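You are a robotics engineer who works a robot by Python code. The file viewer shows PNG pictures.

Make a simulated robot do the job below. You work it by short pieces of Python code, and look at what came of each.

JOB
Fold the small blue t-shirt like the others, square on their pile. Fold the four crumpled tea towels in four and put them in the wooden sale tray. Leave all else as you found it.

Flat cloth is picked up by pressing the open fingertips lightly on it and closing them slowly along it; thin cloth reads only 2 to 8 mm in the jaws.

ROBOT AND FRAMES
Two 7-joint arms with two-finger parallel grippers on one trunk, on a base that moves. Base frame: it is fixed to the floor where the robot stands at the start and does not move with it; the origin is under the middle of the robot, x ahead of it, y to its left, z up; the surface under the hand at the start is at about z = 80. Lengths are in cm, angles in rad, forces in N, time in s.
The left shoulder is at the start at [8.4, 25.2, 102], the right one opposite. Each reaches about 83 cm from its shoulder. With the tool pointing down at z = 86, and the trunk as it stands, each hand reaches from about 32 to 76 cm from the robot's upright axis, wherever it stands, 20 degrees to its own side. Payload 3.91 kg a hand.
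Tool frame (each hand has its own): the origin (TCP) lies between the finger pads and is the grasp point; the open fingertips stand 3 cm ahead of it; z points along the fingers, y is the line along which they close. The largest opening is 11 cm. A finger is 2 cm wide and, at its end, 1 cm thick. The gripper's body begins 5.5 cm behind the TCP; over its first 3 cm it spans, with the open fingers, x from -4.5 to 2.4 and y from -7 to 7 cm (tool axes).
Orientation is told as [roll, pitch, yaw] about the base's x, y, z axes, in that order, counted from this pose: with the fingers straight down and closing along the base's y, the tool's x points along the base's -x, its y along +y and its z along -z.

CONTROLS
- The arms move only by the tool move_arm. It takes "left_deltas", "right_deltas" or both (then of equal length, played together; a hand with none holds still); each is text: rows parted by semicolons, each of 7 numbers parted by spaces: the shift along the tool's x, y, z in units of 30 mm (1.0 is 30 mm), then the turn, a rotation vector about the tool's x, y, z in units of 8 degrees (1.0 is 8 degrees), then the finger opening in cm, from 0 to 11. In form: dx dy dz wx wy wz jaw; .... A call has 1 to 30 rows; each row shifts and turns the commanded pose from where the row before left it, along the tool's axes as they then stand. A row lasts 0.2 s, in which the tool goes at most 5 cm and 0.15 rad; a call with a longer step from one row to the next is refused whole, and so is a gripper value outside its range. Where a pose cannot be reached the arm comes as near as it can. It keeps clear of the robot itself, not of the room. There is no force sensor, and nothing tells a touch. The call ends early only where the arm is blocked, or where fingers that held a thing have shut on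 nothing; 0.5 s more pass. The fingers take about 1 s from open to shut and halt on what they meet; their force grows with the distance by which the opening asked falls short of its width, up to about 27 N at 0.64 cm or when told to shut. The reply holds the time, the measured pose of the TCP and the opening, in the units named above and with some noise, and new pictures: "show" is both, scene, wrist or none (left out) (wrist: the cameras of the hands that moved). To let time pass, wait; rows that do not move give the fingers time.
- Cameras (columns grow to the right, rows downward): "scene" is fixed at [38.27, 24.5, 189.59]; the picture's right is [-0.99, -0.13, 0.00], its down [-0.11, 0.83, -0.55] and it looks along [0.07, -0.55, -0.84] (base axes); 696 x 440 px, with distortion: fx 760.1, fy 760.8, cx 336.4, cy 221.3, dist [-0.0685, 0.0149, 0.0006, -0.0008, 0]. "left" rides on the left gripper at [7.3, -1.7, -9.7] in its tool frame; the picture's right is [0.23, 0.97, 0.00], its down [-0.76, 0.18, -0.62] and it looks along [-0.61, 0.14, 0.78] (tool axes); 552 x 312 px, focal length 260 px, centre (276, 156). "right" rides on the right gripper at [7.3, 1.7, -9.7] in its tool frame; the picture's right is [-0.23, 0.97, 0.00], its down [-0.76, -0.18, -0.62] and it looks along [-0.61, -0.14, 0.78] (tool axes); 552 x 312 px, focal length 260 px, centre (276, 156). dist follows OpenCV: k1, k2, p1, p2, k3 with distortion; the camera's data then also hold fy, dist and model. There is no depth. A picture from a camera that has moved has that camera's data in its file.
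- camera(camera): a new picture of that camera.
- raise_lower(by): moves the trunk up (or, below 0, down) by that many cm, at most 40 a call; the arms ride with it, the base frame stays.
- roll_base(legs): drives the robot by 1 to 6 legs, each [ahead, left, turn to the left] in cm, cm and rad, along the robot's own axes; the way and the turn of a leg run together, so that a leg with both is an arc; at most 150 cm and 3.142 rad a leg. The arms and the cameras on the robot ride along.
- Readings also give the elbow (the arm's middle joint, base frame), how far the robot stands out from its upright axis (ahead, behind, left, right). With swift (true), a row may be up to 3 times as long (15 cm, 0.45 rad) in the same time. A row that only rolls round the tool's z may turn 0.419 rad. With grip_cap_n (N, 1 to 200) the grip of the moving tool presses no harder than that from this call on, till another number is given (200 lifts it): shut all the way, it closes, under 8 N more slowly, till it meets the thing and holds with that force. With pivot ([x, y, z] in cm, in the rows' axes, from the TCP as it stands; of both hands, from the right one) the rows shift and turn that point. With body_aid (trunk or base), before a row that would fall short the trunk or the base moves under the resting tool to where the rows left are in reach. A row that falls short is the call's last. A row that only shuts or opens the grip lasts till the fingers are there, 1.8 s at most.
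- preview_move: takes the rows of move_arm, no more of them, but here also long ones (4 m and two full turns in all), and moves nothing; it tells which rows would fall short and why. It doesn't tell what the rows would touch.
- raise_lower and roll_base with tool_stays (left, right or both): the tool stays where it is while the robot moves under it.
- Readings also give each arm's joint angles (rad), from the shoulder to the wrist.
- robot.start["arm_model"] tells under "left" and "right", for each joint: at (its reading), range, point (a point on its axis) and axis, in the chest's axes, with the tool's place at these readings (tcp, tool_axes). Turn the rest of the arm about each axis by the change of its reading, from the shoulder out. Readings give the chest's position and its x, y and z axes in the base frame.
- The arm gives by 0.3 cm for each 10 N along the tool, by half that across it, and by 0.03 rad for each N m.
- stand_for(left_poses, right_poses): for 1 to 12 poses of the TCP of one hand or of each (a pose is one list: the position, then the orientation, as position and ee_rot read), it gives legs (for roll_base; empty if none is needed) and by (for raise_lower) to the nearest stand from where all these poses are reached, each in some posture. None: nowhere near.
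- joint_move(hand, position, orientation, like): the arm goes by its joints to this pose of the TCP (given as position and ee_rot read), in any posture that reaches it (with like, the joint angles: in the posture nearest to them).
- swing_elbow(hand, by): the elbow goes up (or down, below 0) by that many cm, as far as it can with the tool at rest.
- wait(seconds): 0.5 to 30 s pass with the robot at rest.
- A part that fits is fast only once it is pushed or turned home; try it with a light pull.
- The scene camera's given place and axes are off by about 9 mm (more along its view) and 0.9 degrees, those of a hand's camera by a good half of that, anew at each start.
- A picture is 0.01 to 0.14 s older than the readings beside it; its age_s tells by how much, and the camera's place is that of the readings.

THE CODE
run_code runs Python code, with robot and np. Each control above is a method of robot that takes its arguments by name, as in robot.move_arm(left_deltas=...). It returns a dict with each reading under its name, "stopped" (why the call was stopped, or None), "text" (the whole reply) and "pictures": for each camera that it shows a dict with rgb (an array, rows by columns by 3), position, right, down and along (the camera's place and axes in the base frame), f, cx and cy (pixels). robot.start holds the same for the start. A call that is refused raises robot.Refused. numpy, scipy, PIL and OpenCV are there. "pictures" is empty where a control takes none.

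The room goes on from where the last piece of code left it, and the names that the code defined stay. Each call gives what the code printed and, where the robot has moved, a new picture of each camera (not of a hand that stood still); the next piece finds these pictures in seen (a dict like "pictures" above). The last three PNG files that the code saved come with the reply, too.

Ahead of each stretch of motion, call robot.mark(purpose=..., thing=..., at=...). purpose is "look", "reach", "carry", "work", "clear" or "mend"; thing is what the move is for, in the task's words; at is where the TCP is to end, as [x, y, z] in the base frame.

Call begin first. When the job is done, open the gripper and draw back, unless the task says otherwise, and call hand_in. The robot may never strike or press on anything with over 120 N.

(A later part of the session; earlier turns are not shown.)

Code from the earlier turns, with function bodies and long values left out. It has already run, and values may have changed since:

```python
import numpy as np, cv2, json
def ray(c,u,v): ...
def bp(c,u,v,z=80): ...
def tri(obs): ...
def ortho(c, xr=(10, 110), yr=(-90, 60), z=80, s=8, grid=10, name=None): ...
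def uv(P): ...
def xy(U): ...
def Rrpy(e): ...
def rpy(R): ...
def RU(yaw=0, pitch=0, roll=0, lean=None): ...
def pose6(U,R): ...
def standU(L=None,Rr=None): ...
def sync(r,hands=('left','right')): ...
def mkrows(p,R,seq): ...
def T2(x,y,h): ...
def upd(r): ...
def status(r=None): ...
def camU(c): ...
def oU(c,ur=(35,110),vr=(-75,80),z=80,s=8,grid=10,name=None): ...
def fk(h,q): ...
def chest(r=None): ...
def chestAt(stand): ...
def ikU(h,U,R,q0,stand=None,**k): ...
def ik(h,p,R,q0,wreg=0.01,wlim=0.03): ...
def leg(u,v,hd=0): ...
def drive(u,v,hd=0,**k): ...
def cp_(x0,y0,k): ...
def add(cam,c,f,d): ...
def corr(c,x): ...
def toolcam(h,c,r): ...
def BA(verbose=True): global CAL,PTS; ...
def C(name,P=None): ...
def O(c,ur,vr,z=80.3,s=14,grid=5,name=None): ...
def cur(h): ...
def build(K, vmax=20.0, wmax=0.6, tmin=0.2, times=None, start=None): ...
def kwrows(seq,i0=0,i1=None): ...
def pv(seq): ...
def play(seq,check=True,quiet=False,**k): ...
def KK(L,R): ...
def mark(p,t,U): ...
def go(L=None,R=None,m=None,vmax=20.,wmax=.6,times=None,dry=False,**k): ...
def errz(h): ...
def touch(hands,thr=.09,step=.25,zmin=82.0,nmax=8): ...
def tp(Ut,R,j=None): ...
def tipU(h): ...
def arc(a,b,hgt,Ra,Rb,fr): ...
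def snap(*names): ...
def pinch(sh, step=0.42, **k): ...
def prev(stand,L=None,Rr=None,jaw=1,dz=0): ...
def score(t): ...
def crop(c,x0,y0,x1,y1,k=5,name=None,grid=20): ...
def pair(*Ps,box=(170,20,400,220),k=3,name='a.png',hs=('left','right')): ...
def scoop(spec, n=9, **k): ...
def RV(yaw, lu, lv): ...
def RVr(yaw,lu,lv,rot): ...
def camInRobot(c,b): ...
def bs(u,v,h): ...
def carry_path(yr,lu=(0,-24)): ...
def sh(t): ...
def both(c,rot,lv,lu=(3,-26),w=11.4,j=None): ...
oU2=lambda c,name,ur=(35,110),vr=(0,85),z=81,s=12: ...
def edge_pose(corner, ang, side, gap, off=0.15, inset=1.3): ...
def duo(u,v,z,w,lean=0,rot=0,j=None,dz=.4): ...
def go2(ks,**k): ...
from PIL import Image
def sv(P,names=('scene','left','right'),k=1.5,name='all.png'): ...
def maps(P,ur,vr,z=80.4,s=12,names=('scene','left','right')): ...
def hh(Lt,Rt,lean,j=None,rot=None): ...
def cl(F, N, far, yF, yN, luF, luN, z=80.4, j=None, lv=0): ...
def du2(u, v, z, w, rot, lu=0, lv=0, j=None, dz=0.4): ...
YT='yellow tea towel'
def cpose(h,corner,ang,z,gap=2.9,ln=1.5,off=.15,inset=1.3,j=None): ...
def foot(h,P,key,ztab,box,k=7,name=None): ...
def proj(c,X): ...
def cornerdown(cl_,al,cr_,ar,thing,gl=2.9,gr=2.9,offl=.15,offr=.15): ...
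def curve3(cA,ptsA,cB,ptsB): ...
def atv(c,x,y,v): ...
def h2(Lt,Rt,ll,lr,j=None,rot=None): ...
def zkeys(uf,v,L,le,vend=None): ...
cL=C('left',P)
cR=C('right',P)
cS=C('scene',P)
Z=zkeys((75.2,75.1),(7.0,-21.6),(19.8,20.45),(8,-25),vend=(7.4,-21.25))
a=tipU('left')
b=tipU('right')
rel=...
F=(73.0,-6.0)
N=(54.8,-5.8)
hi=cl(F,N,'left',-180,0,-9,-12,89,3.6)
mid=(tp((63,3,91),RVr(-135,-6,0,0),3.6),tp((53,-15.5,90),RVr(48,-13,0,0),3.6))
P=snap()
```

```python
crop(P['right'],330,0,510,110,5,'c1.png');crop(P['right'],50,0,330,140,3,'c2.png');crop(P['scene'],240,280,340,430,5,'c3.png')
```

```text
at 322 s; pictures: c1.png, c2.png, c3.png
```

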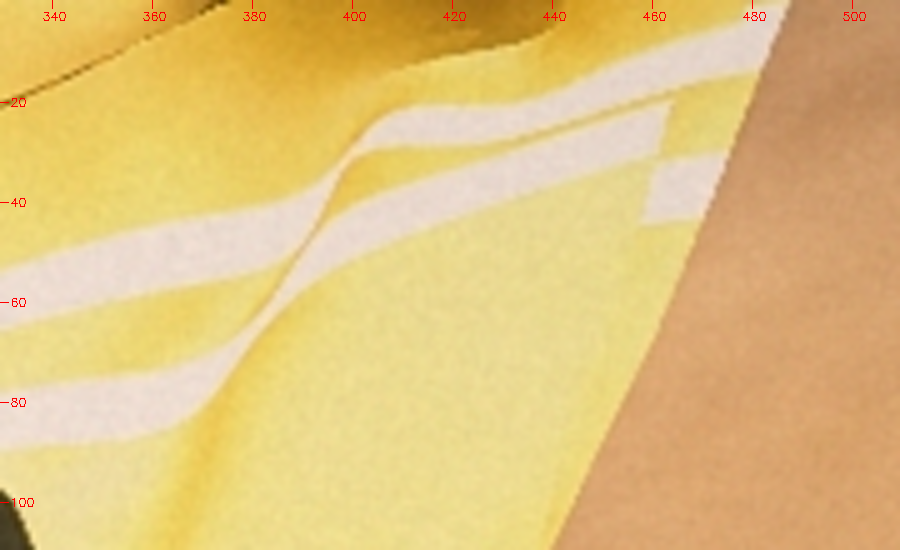

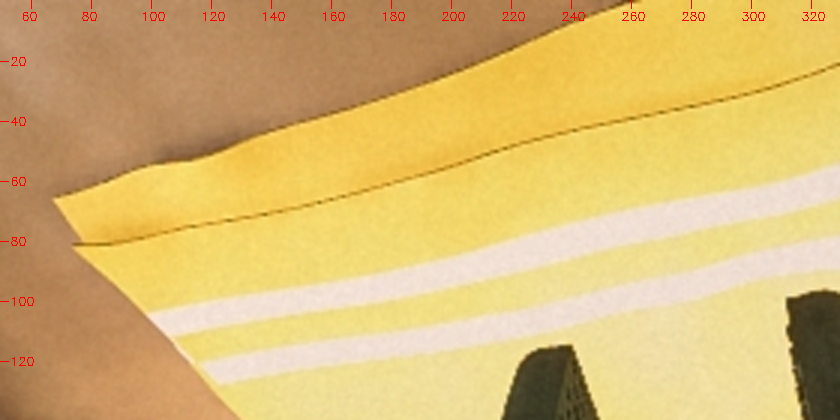

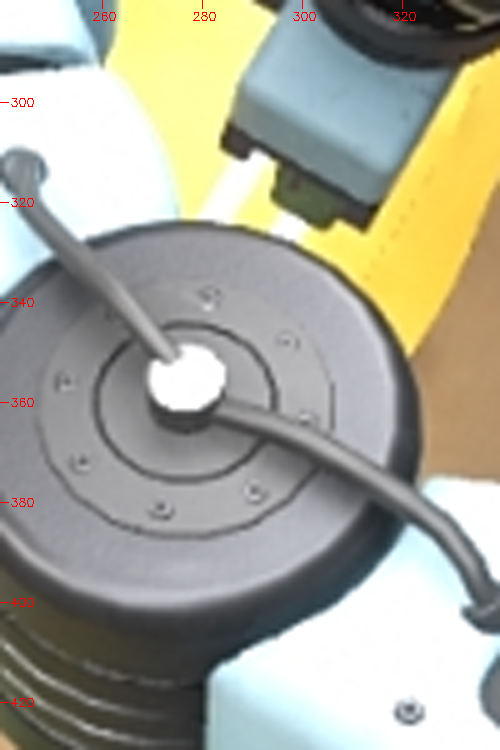

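```python
F=(72.6,-6.05);N=(56.0,-6.2)
ks=[cl(F,N,'left',-180,0,-9,-14,82,3.6),cl(F,N,'left',-180,0,-9,-14,80.45,3.6)]
go2(ks+[cl(F,N,'left',-180,0,-10,-18,100)],dry=True)
go2(ks,m=('reach',YT),vmax=[12,4])
touch(['left','right'],thr=.1,step=.15,zmin=82.7)
print(tipU('left'),tipU('right'))
pinch({'left':None,'right':None},step=.42)
P=snap();sv(P,('left','right'),1.8)
```

```text
9 every row is in reach
rows 5
t 323.0 stopped None base [ 6.7 -9.1] -0.2 chest [7.4, -12.42, 115.06] bow 26.3
  left [72.11 -6.02 83.46] ypr [-179.6    9.1   -0.2] open 3.58 err [-0.02  0.04  0.05] 0.3 q [ 1.91  0.   -1.8   0.79  1.52 -1.22 -2.3 ] elb [ 46.  13. 110.]
  right [55.29 -6.14 83.77] ypr [  0.5 -14.1   0.1] open 3.61 err [0.02 0.06 0.01] 0.1 q [ 1.76  0.15 -1.62  1.62  1.06 -1.47  1.5 ] elb [ 45. -36. 105.]
{'left': (np.float64(83.26), np.float64(0.15)), 'right': (np.float64(83.61), np.float64(0.11))}
[72.6  -6.05 80.3 ] [56.  -6.2 80.7]
rows 9
t 332.0 stopped None base [ 6.7 -9.1] -0.2 chest [7.38, -12.42, 115.06] bow 26.3
  left [72.05 -6.06 83.42] ypr [-1.796e+02  8.800e+00  1.000e-01] open 0.84 err [-0.08 -0.01  0.16] 0.3 q [ 1.91 -0.   -1.79  0.78  1.52 -1.22 -2.31] elb [ 46.  13. 109.]
  right [55.21 -6.14 83.71] ypr [  0.5 -14.3   0.2] open 0.22 err [-0.06  0.07  0.1 ] 0.4 q [ 1.76  0.16 -1.62  1.63  1.05 -1.47  1.5 ] elb [ 45. -36. 105.]
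at 332 s; pictures: scene, right, left, left_v.png, right_v.png
```

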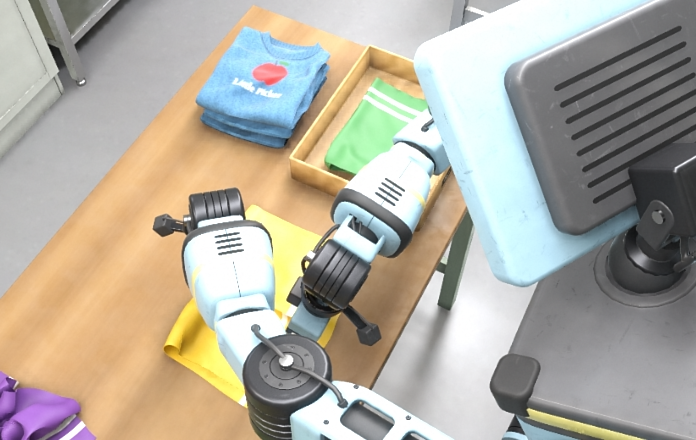

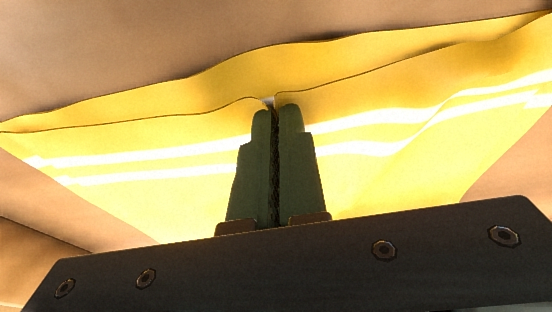

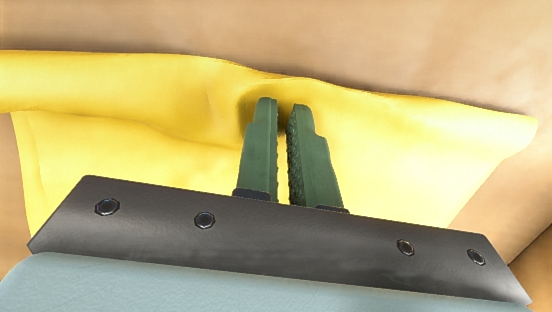

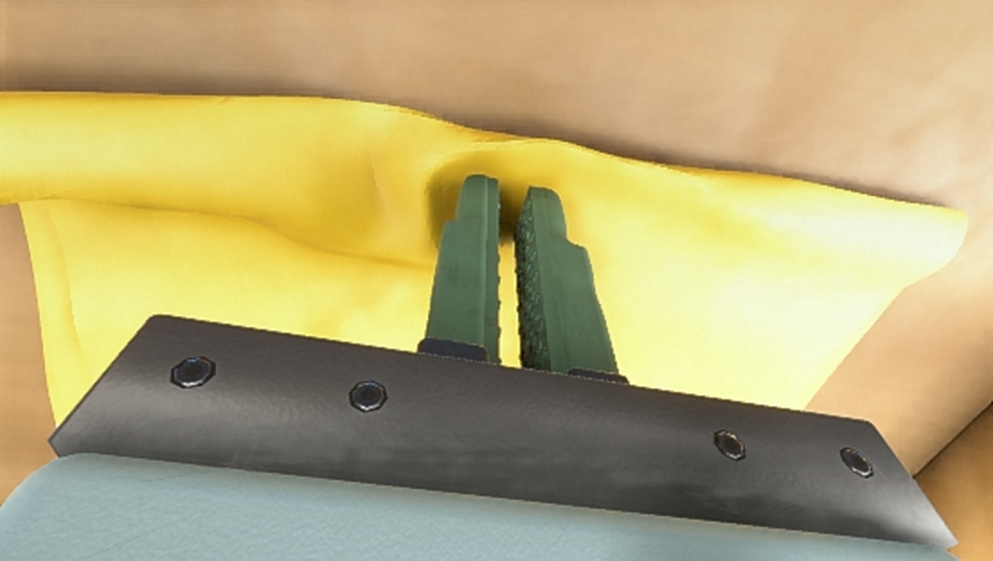

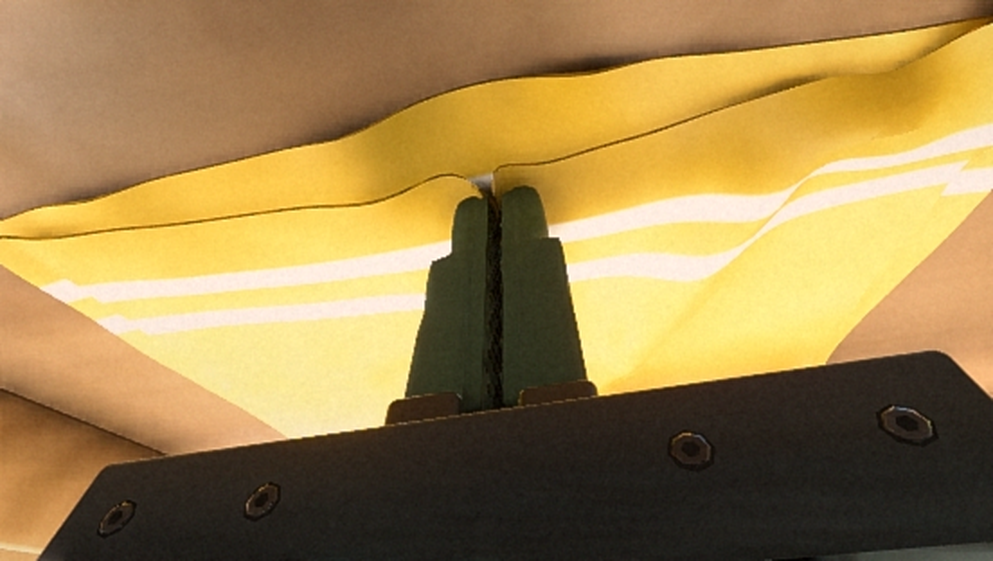

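```python
crop(P['left'],200,50,360,170,6,'c1.png');crop(P['right'],200,30,360,150,6,'c2.png');crop(P['scene'],150,280,270,410,6,'c3.png')
```

```text
at 332 s; pictures: c1.png, c2.png, c3.png
```

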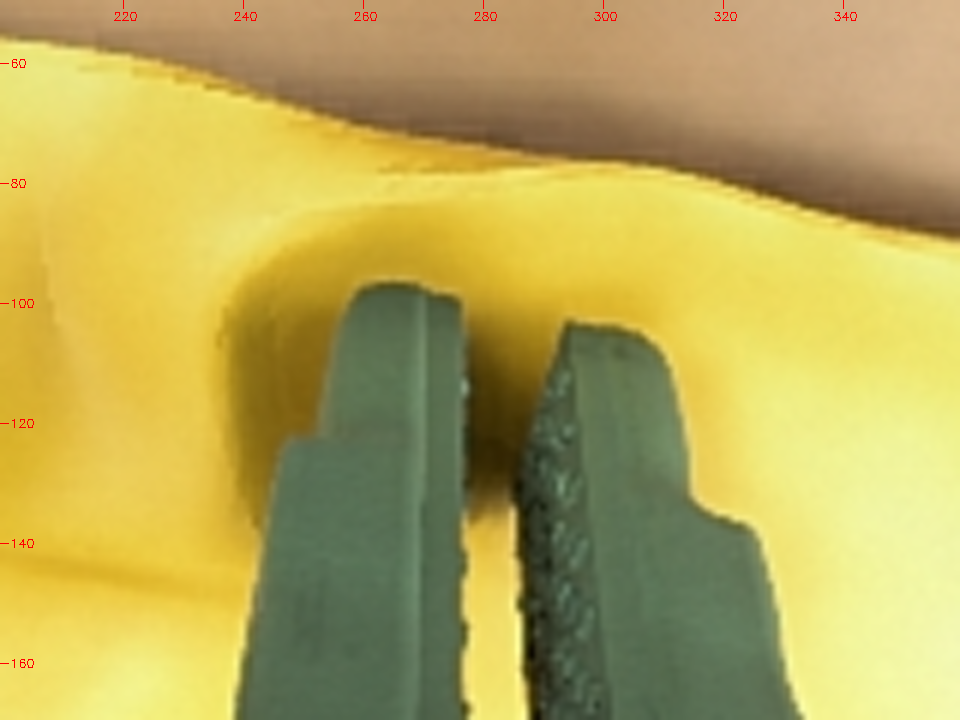

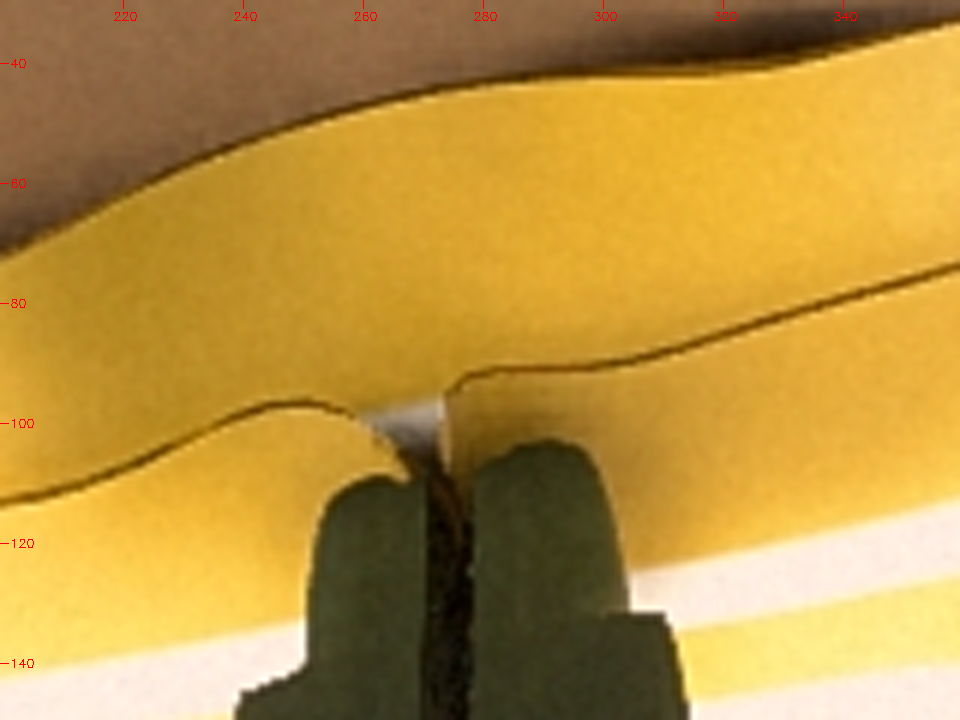

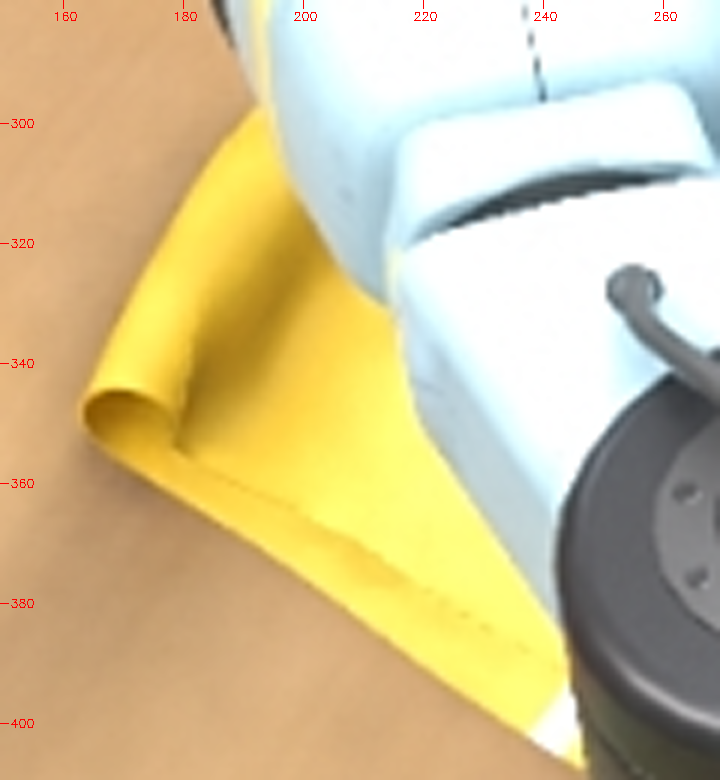

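```python
mark('mend',YT,cur('left')[0])
K={h:[(cur(h)[0]+[0,0,dz],cur(h)[1],j) for j in(1.4,2.2,3.0,3.8)] for h,dz in(('left',.08),('right',.03))}
play(K,check=False)
P=snap();sv(P,('left','right'),1.8)
```

```text
rows 4
t 333.8 stopped None base [ 6.7 -9.1] -0.2 chest [7.37, -12.41, 115.06] bow 26.3
  left [72.05 -6.08 83.43] ypr [-1.796e+02  9.200e+00 -1.000e-01] open 3.81 err [-0.08 -0.03  0.09] 0.3 q [ 1.91  0.   -1.8   0.79  1.52 -1.22 -2.3 ] elb [ 46.  13. 109.]
  right [55.25 -6.08 83.72] ypr [  0.5 -14.    0.1] open 3.72 err [-0.03  0.12  0.08] 0.1 q [ 1.76  0.15 -1.62  1.62  1.06 -1.48  1.5 ] elb [ 45. -36. 105.]
at 334 s; pictures: scene, right, left, left_v.png, right_v.png
```

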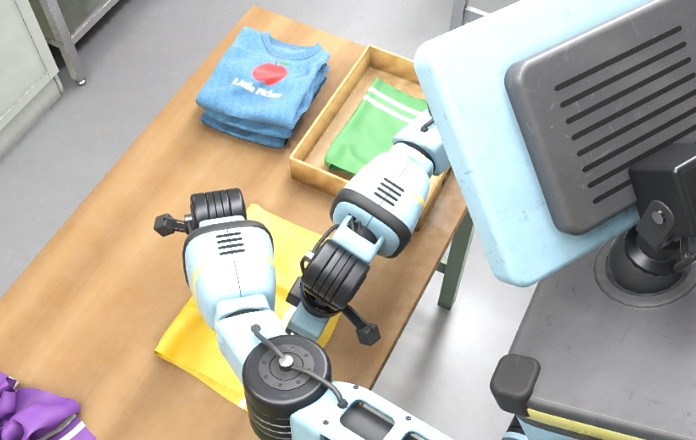

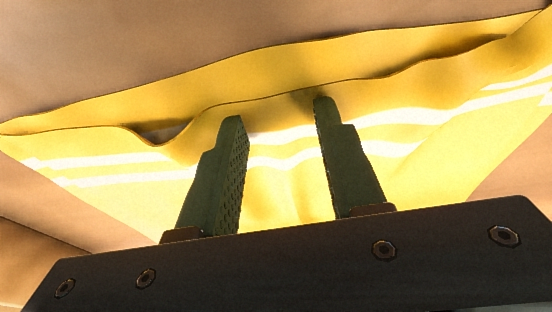

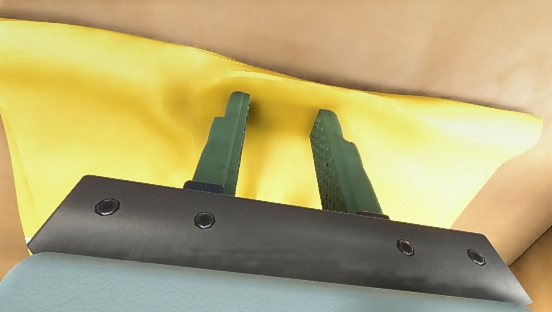

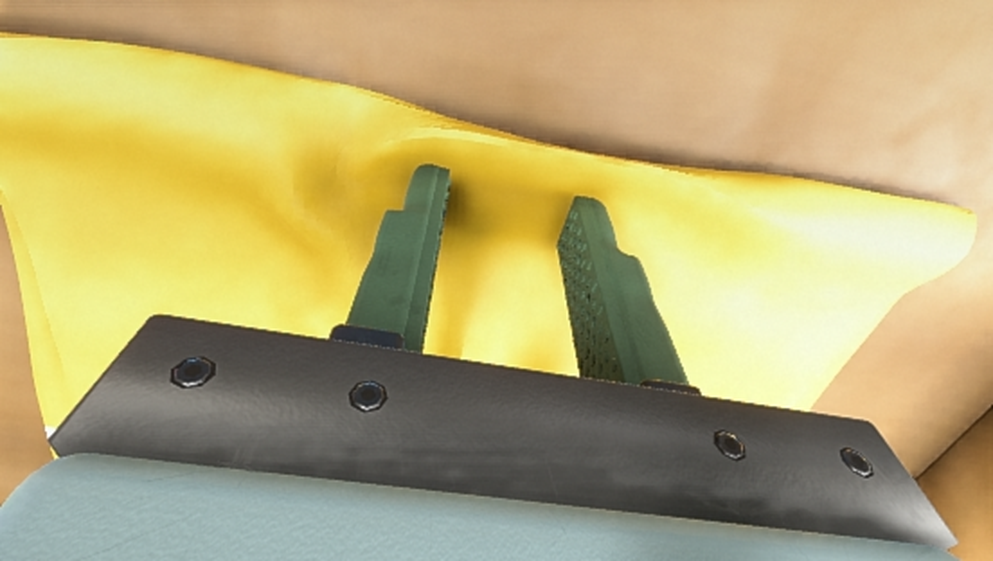

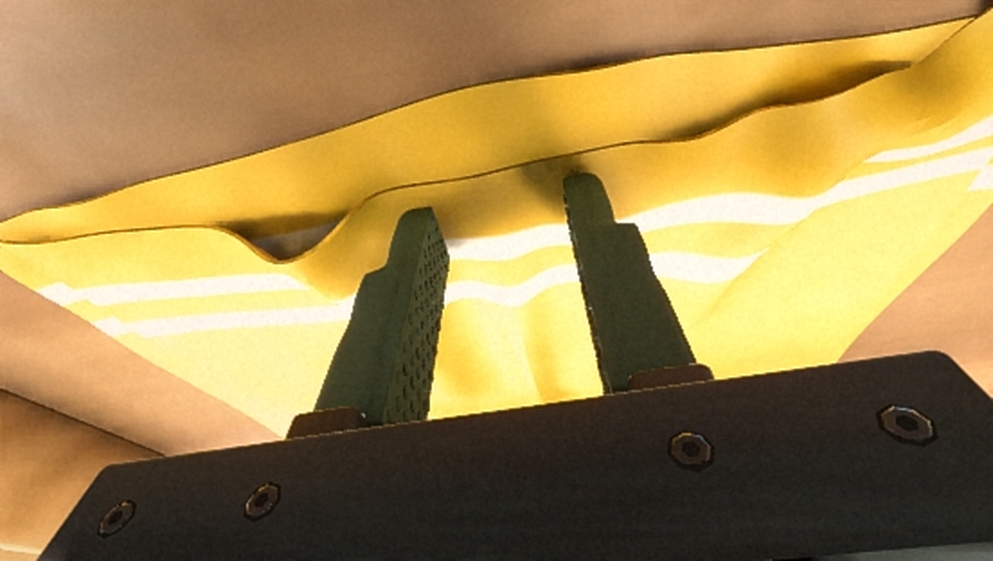

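```python
F=(71.6,-6.05);N=(56.2,-6.2)
ks=[cl((72.3,-6.05),N,'left',-180,0,-9,-14,81.4,4.2),cl(F,N,'left',-180,0,-9,-14,81.2,5.0),cl(F,N,'left',-180,0,-9,-14,80.25,5.0)]
go2(ks+[cl(F,N,'left',-180,0,-10,-18,100)],dry=True)
go2(ks,m=('mend',YT),times=[.2,.3,.4])
touch(['left','right'],thr=.17,step=.15,zmin=82.7)
print(tipU('left'),tipU('right'))
P=snap('left','right');sv(P,('left','right'),1.8)
```

```text
10 every row is in reach
rows 5
t 335.1 stopped None base [ 6.7 -9.1] -0.2 chest [7.35, -12.42, 115.07] bow 26.3
  left [71.09 -6.05 83.38] ypr [-179.6    9.1    0. ] open 5.01 err [-0.04  0.    0.17] 0.2 q [ 1.91  0.04 -1.79  0.88  1.5  -1.22 -2.25] elb [ 46.  14. 110.]
  right [55.47 -6.11 83.71] ypr [  0.5 -14.1   0. ] open 5.04 err [-0.    0.1   0.15] 0.1 q [ 1.76  0.15 -1.61  1.61  1.05 -1.48  1.49] elb [ 45. -36. 105.]
{'left': (np.float64(83.14), np.float64(0.23)), 'right': (np.float64(83.49), np.float64(0.21))}
[71.6   -6.05  80.175] [56.2   -6.2   80.575]
at 336 s; pictures: scene, right, left, left_v.png, right_v.png
```

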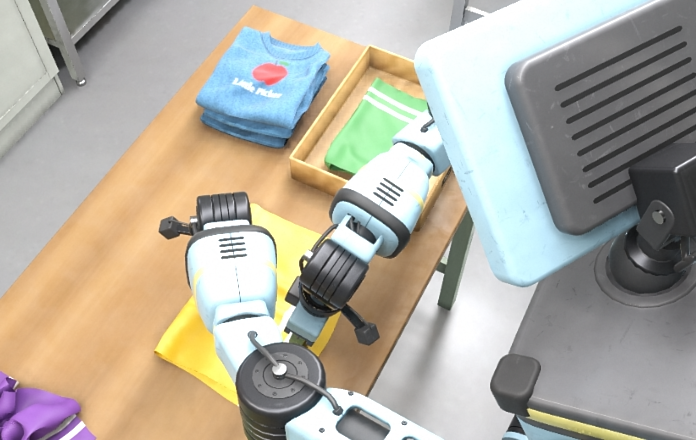

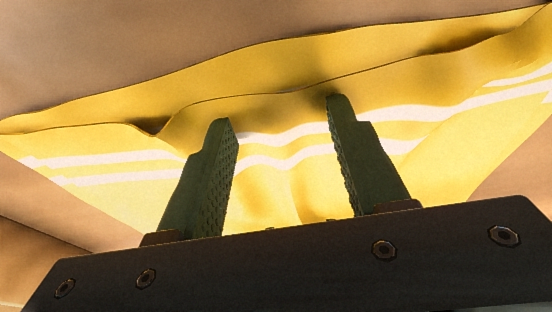

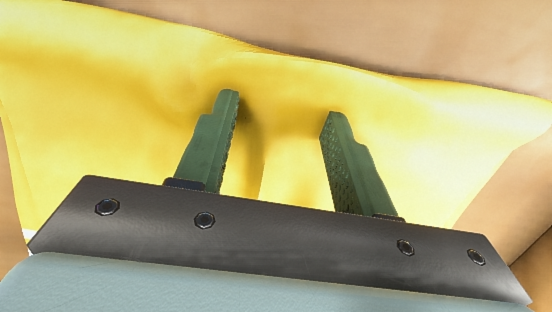

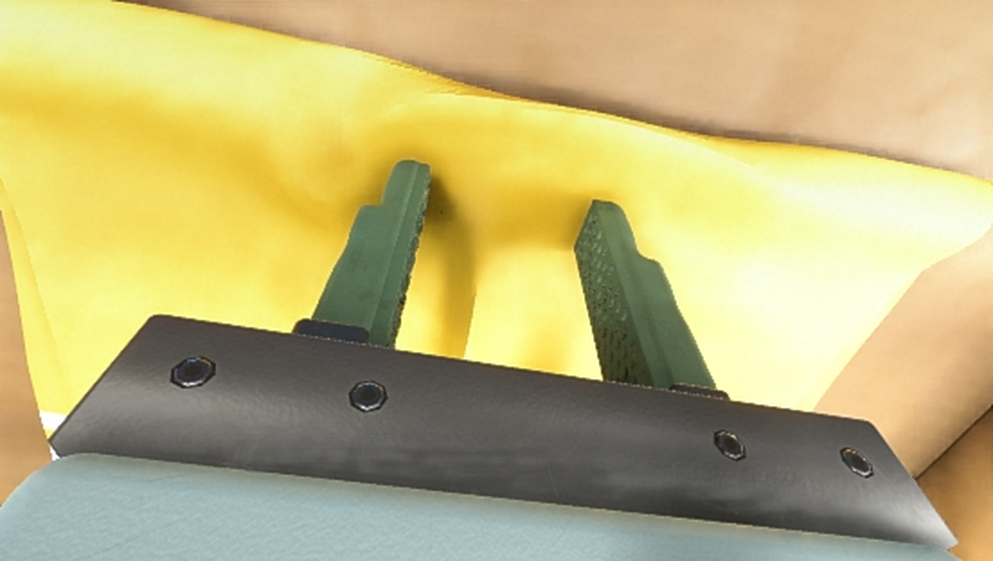

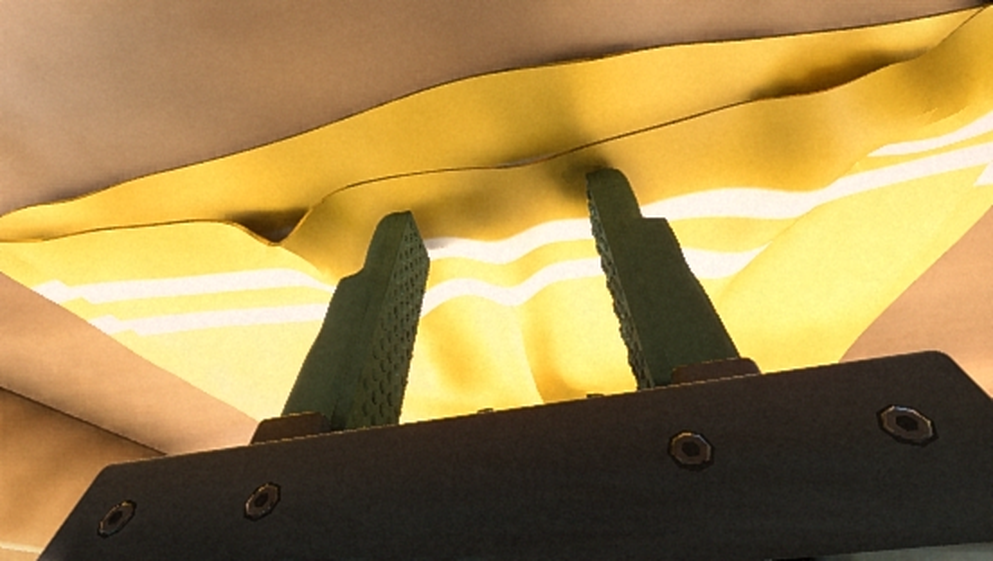

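```python
def shut(js,hands=('left','right')):
    play({h:[(cur(h)[0],cur(h)[1],j) for j in js] for h in hands},check=False)
shut(np.arange(4.6,2.5,-.4))
P=snap('left','right');sv(P,('left','right'),1.8)
```

```text
rows 6
t 338.2 stopped None base [ 6.7 -9.1] -0.2 chest [7.36, -12.41, 115.06] bow 26.3
  left [71.07 -6.07 83.37] ypr [-1.796e+02  9.000e+00 -1.000e-01] open 2.44 err [-0.06 -0.01  0.23] 0.2 q [ 1.91  0.03 -1.79  0.87  1.5  -1.22 -2.25] elb [ 46.  14. 110.]
  right [55.44 -6.09 83.7 ] ypr [  0.6 -14.3  -0. ] open 2.55 err [-0.03  0.12  0.21] 0.3 q [ 1.76  0.15 -1.61  1.62  1.05 -1.48  1.49] elb [ 45. -36. 105.]
at 338 s; pictures: scene, right, left, left_v.png, right_v.png
```

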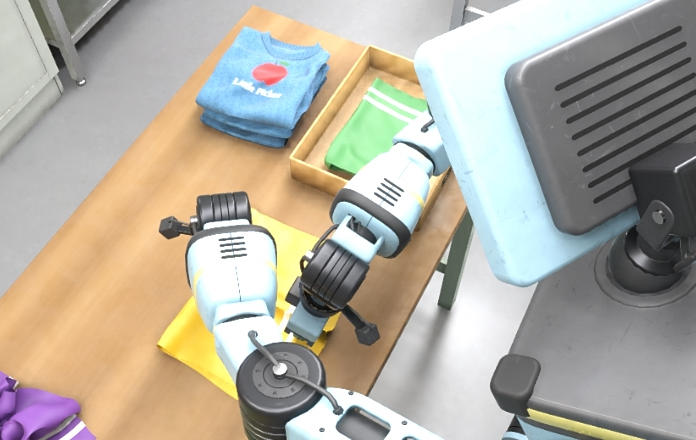

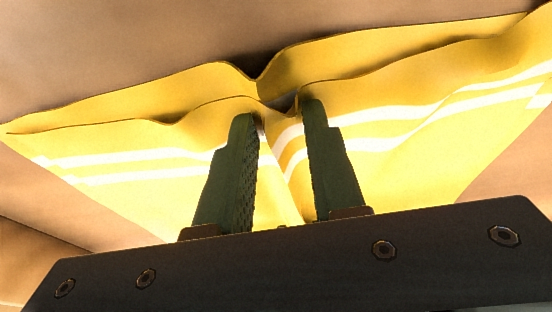

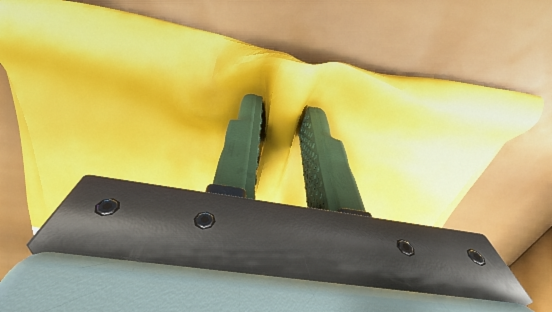

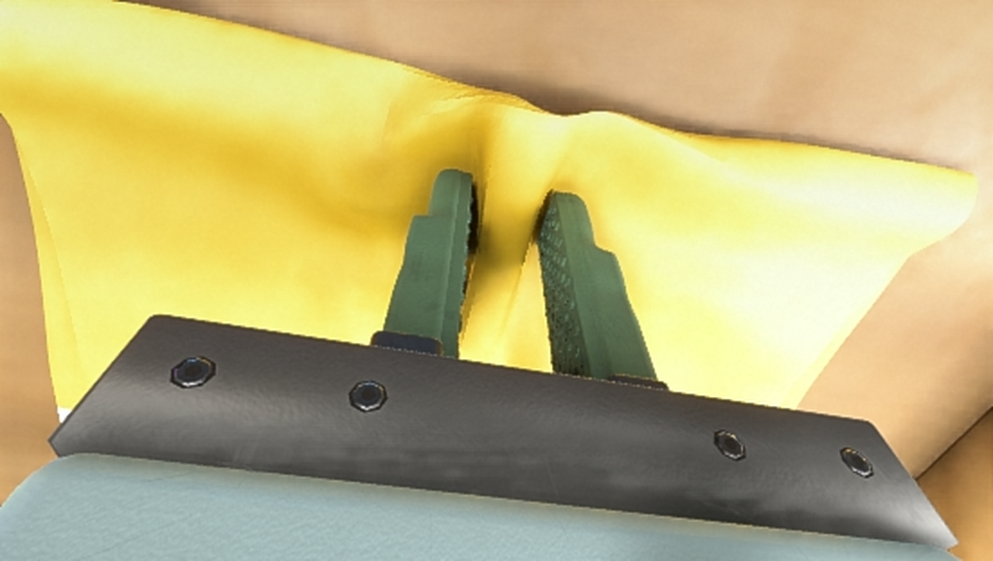

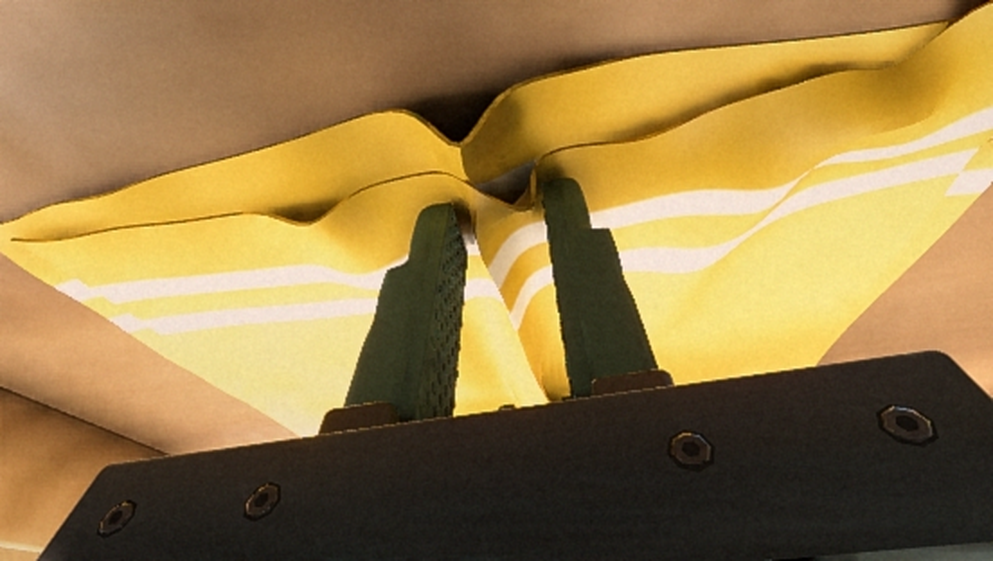

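```python
shut([2.1,1.6,1.1,.6,0])
P=snap('left','right');sv(P,('left','right'),1.8)
```

```text
rows 5
t 340.6 stopped None base [ 6.7 -9.1] -0.2 chest [7.36, -12.39, 115.06] bow 26.3
  left [71.07 -6.07 83.38] ypr [-179.7    9.    -0.4] open 1.09 err [-0.06 -0.01  0.24] 0.4 q [ 1.91  0.03 -1.79  0.87  1.49 -1.23 -2.25] elb [ 46.  14. 110.]
  right [55.48 -6.05 83.7 ] ypr [  0.7 -14.2   0.4] open 0.25 err [0.01 0.16 0.21] 0.5 q [ 1.75  0.15 -1.61  1.62  1.05 -1.47  1.48] elb [ 45. -36. 105.]
at 341 s; pictures: scene, right, left, left_v.png, right_v.png
```

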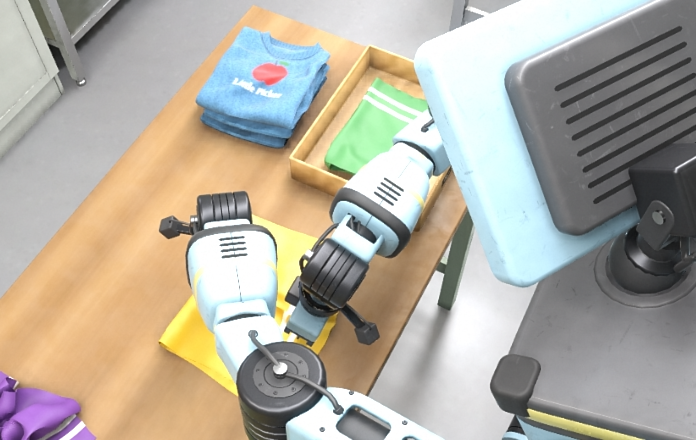

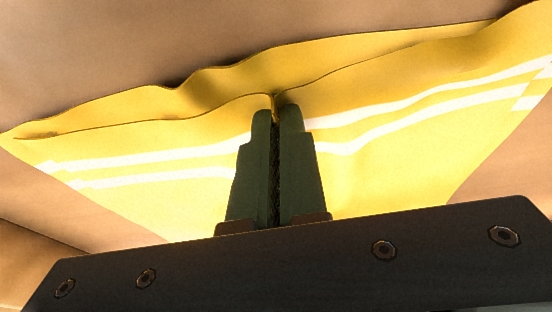

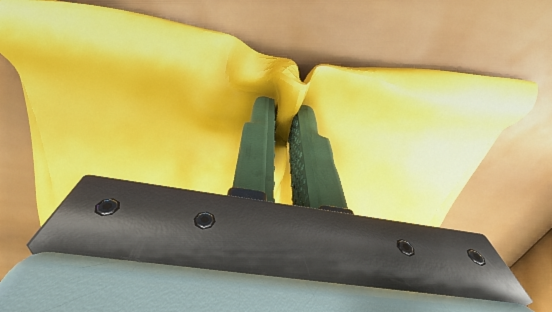

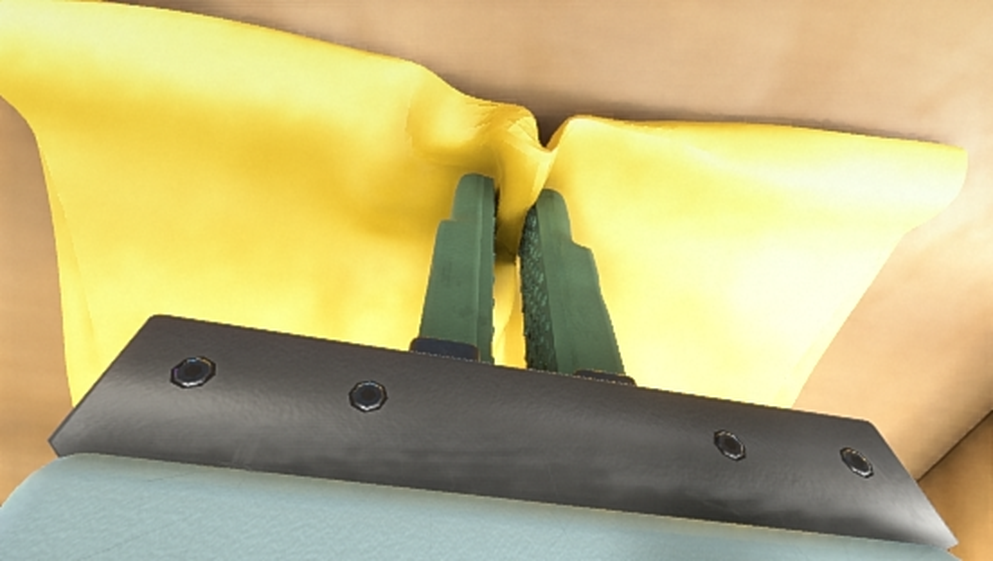

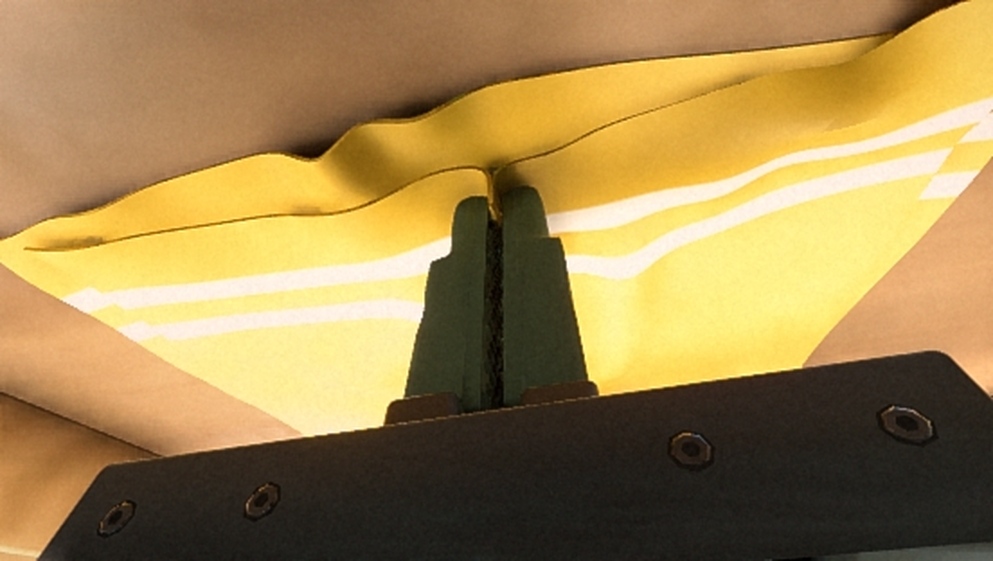

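```python
mark('mend',YT,(53.3,-6.2,83.5))
U,R,j=cur('right')
play({'right':[(U+[0,0,.12],R,j) for j in(1.2,2.2,3.2,4.2)]},check=False,quiet=True)
kr=lambda u,z,j,l=-14:cl(F,(u,-6.2),'left',-180,0,-9,l,z,j)[1]
go(None,[kr(55.8,81.3,4.2),kr(54.0,81.3,4.2)],times=[.2,.4])
P=snap('right');foot('right',P,kr(54,80.3,4.2),80.65,(150,10,400,170),4)
```

```text
rows 3
t 342.5 stopped None base [ 6.7 -9.1] -0.2 chest [7.34, -12.4, 115.13] bow 26.2
  left [71.1  -6.09 83.38] ypr [-179.7    9.    -0.4] open 1.09 err [-0.03 -0.04  0.24] 0.4 q [ 1.91  0.03 -1.79  0.87  1.49 -1.22 -2.25] elb [ 46.  14. 110.]
  right [53.24 -6.12 84.68] ypr [  0.5 -14.1   0.3] open 4.2 err [-0.04  0.09  0.07] 0.3 q [ 1.77  0.17 -1.62  1.71  1.06 -1.51  1.56] elb [ 45. -37. 106.]
at 343 s; pictures: scene, right, f_right.png
```

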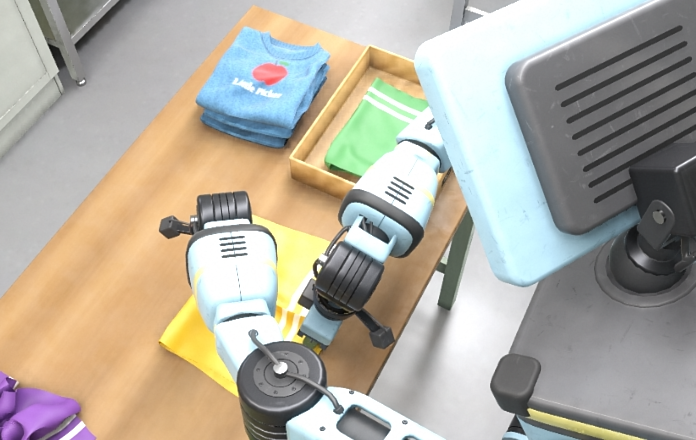

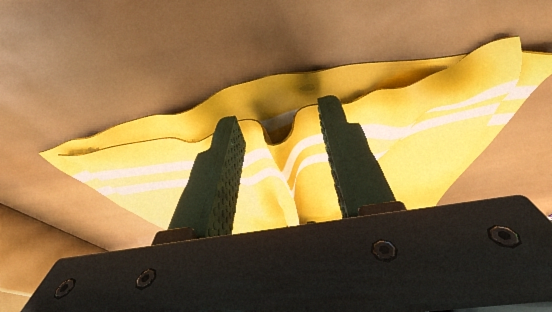

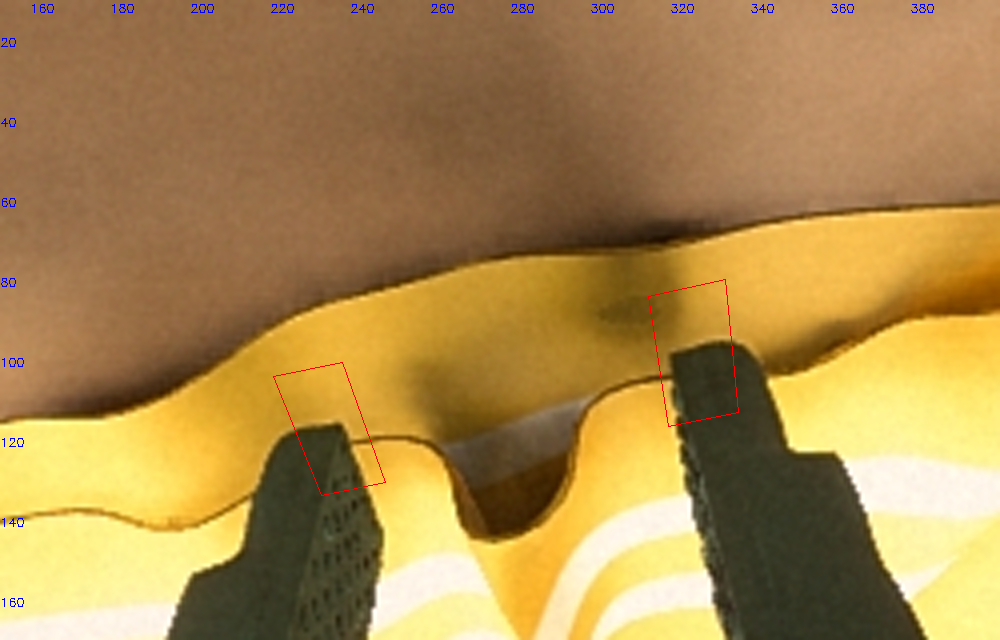

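```python
go(None,[kr(54.05,80.2,4.2)],m=('mend',YT),vmax=4)
touch(['right'],thr=.12,step=.15,zmin=82.7)
shut(np.r_[np.arange(3.8,.3,-.42),0],('right',))
P=snap('left','right');sv(P,('right',),1.8)
```

```text
rows 2
t 343.2 stopped None base [ 6.7 -9.1] -0.2 chest [7.34, -12.4, 115.14] bow 26.2
  left [71.09 -6.09 83.39] ypr [-179.7    9.    -0.4] open 1.09 err [-0.04 -0.04  0.25] 0.4 q [ 1.91  0.03 -1.79  0.87  1.49 -1.23 -2.25] elb [ 46.  14. 110.]
  right [53.35 -6.18 83.65] ypr [  0.4 -14.1   0.3] open 4.2 err [0.02 0.02 0.14] 0.3 q [ 1.75  0.16 -1.63  1.69  1.04 -1.49  1.55] elb [ 45. -37. 105.]
rows 10
t 347.0 stopped None base [ 6.7 -9.1] -0.2 chest [7.33, -12.4, 115.14] bow 26.2
  left [71.08 -6.1  83.38] ypr [-179.7    9.    -0.4] open 1.09 err [-0.05 -0.04  0.24] 0.4 q [ 1.91  0.03 -1.79  0.87  1.49 -1.22 -2.25] elb [ 46.  14. 110.]
  right [53.34 -6.11 83.77] ypr [  0.4 -14.4  -0. ] open 0.76 err [0.02 0.1  0.26] 0.4 q [ 1.75  0.16 -1.63  1.69  1.03 -1.5   1.56] elb [ 45. -37. 105.]
at 347 s; pictures: scene, right, right_v.png
```

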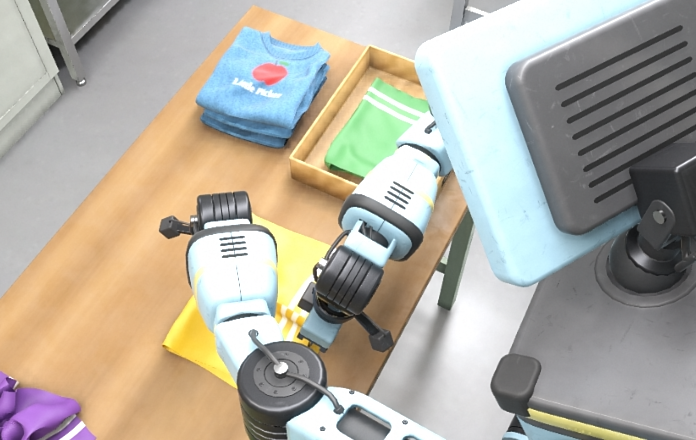

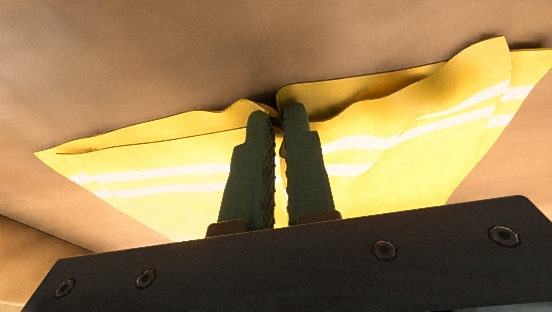

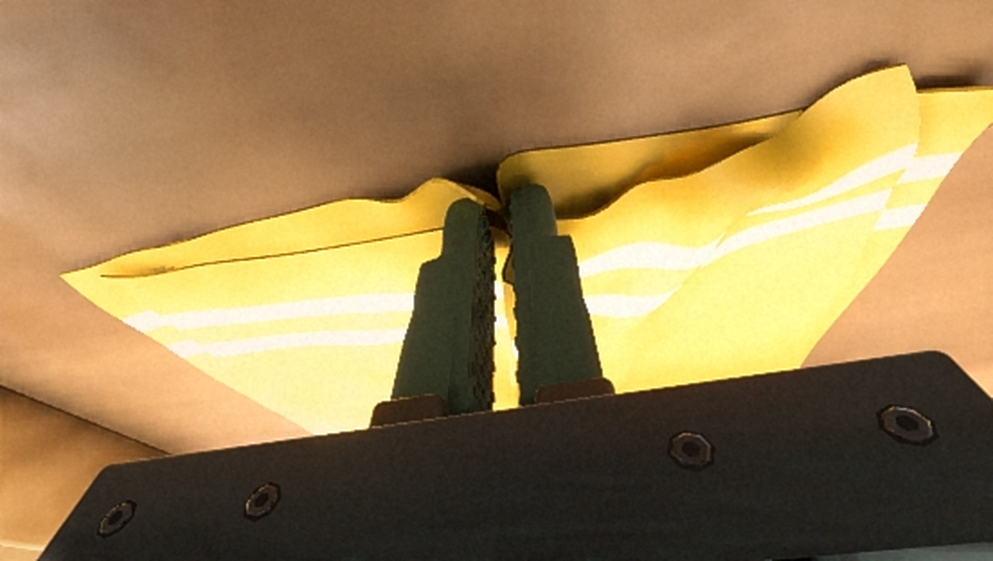

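```python
F=(71.6,-6.05);N=(54.05,-6.2)
go2([cl(F,N,'left',-180,0,-9,-14,81.2),cl((71.7,-6.05),(53.95,-6.2),'left',-180,0,-9,-14,86)],m=('work',YT),vmax=[2.5,6])
P=snap();sv(P,('left','right'),1.8)
```

```text
rows 7
t 348.9 stopped None base [ 6.7 -9.1] -0.2 chest [7.43, -12.43, 115.05] bow 26.3
  left [71.18 -6.   88.99] ypr [-179.6    9.1   -0.2] open 0.81 err [-0.05  0.06  0.03] 0.2 q [ 2.01  0.06 -1.77  0.95  1.54 -1.3  -2.23] elb [ 47.  15. 113.]
  right [53.2  -6.15 89.33] ypr [  0.5 -14.1   0.1] open 0.34 err [-0.03  0.05  0.02] 0.1 q [ 1.84  0.17 -1.56  1.75  1.14 -1.58  1.56] elb [ 46. -37. 108.]
at 349 s; pictures: scene, right, left, left_v.png, right_v.png
```

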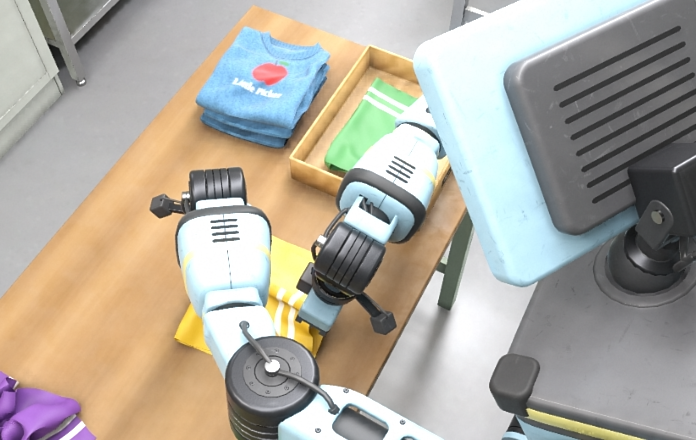

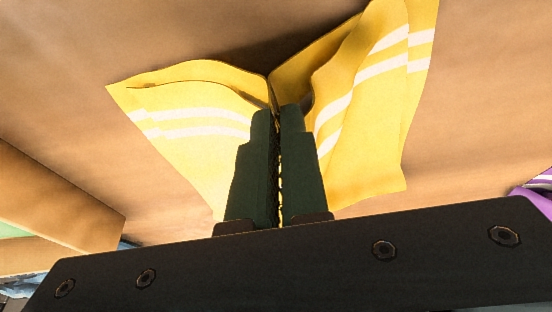

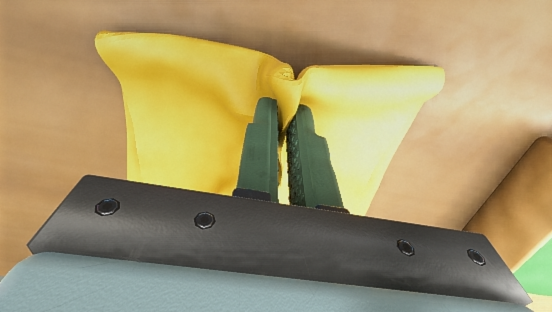

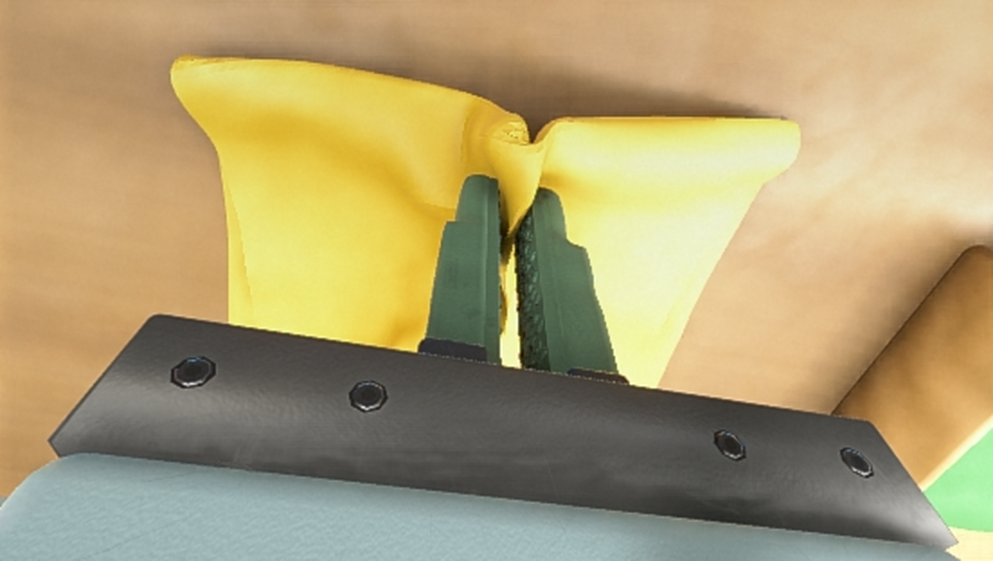

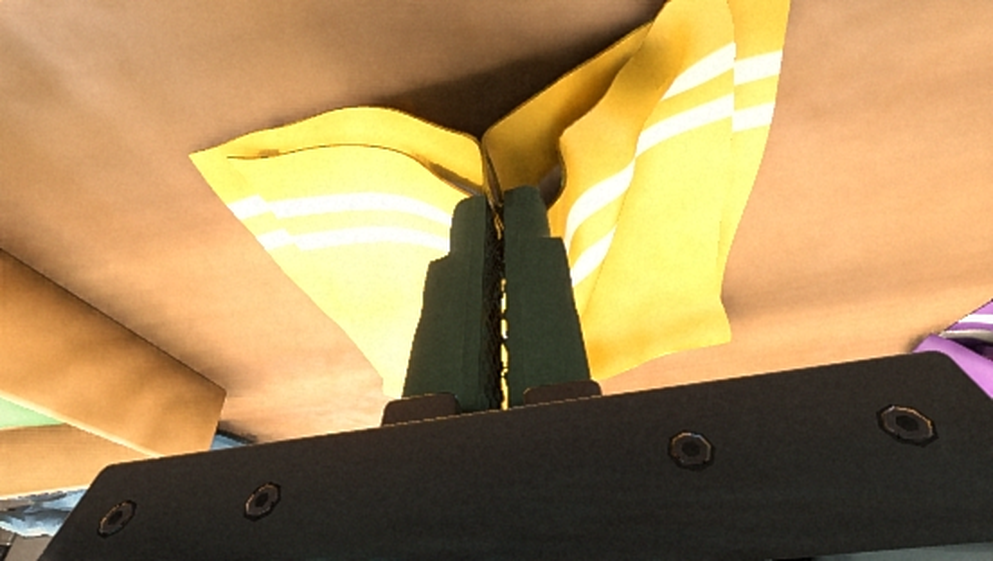

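```python
W=17.9
ks=[cl((71.6,-6.05),(53.7,-6.2),'left',-180,0,-12,-15,99),du2(54,-7.5,101.5,W,-48,-13),du2(41,-9.0,102.5,W,0,-12)]
go2(ks,dry=True)
go2(ks[:1],m=('work',YT),vmax=11)
P1=snap()
go2(ks[1:],m=('carry',YT),vmax=16,wmax=.55)
P=snap();sv(P,('left','right'),1.8)
Image.fromarray(np.vstack([P1['left']['rgb'],P1['right']['rgb']])).resize((828,936)).save('c1.png')
```

```text
18 every row is in reach
rows 6
t 350.6 stopped None base [ 6.7 -9.1] -0.2 chest [7.41, -12.42, 115.06] bow 26.3
  left [ 70.94  -6.01 102.02] ypr [-1.796e+02  1.180e+01 -1.000e-01] open 0.81 err [-0.04  0.04  0.09] 0.2 q [ 2.21  0.1  -1.69  1.03  1.61 -1.46 -2.21] elb [ 46.  17. 120.]
  right [ 52.94  -6.14 102.37] ypr [  0.6 -14.8   0. ] open 0.34 err [0.02 0.06 0.07] 0.2 q [ 2.04  0.15 -1.38  1.76  1.35 -1.76  1.55] elb [ 46. -36. 115.]
rows 15
t 354.5 stopped None base [ 6.7 -9.1] -0.2 chest [7.42, -12.43, 115.12] bow 26.3
  left [ 4.0390e+01 -8.0000e-02  1.0547e+02] ypr [-89.8   0.   12. ] open 0.34 err [ 0.01 -0.03  0.04] 0.2 q [ 2.5   0.53 -1.64  2.36  1.78 -1.46  0.25] elb [ 40.  30. 128.]
  right [ 40.38 -17.9  105.81] ypr [ 90.3   0.  -12.3] open 0.34 err [-0.    0.05 -0.02] 0.4 q [ 2.2   0.5  -1.34  2.36  1.69 -1.74  0.28] elb [ 43. -48. 120.]
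at 355 s; pictures: scene, right, left, left_v.png, right_v.png, c1.png
```

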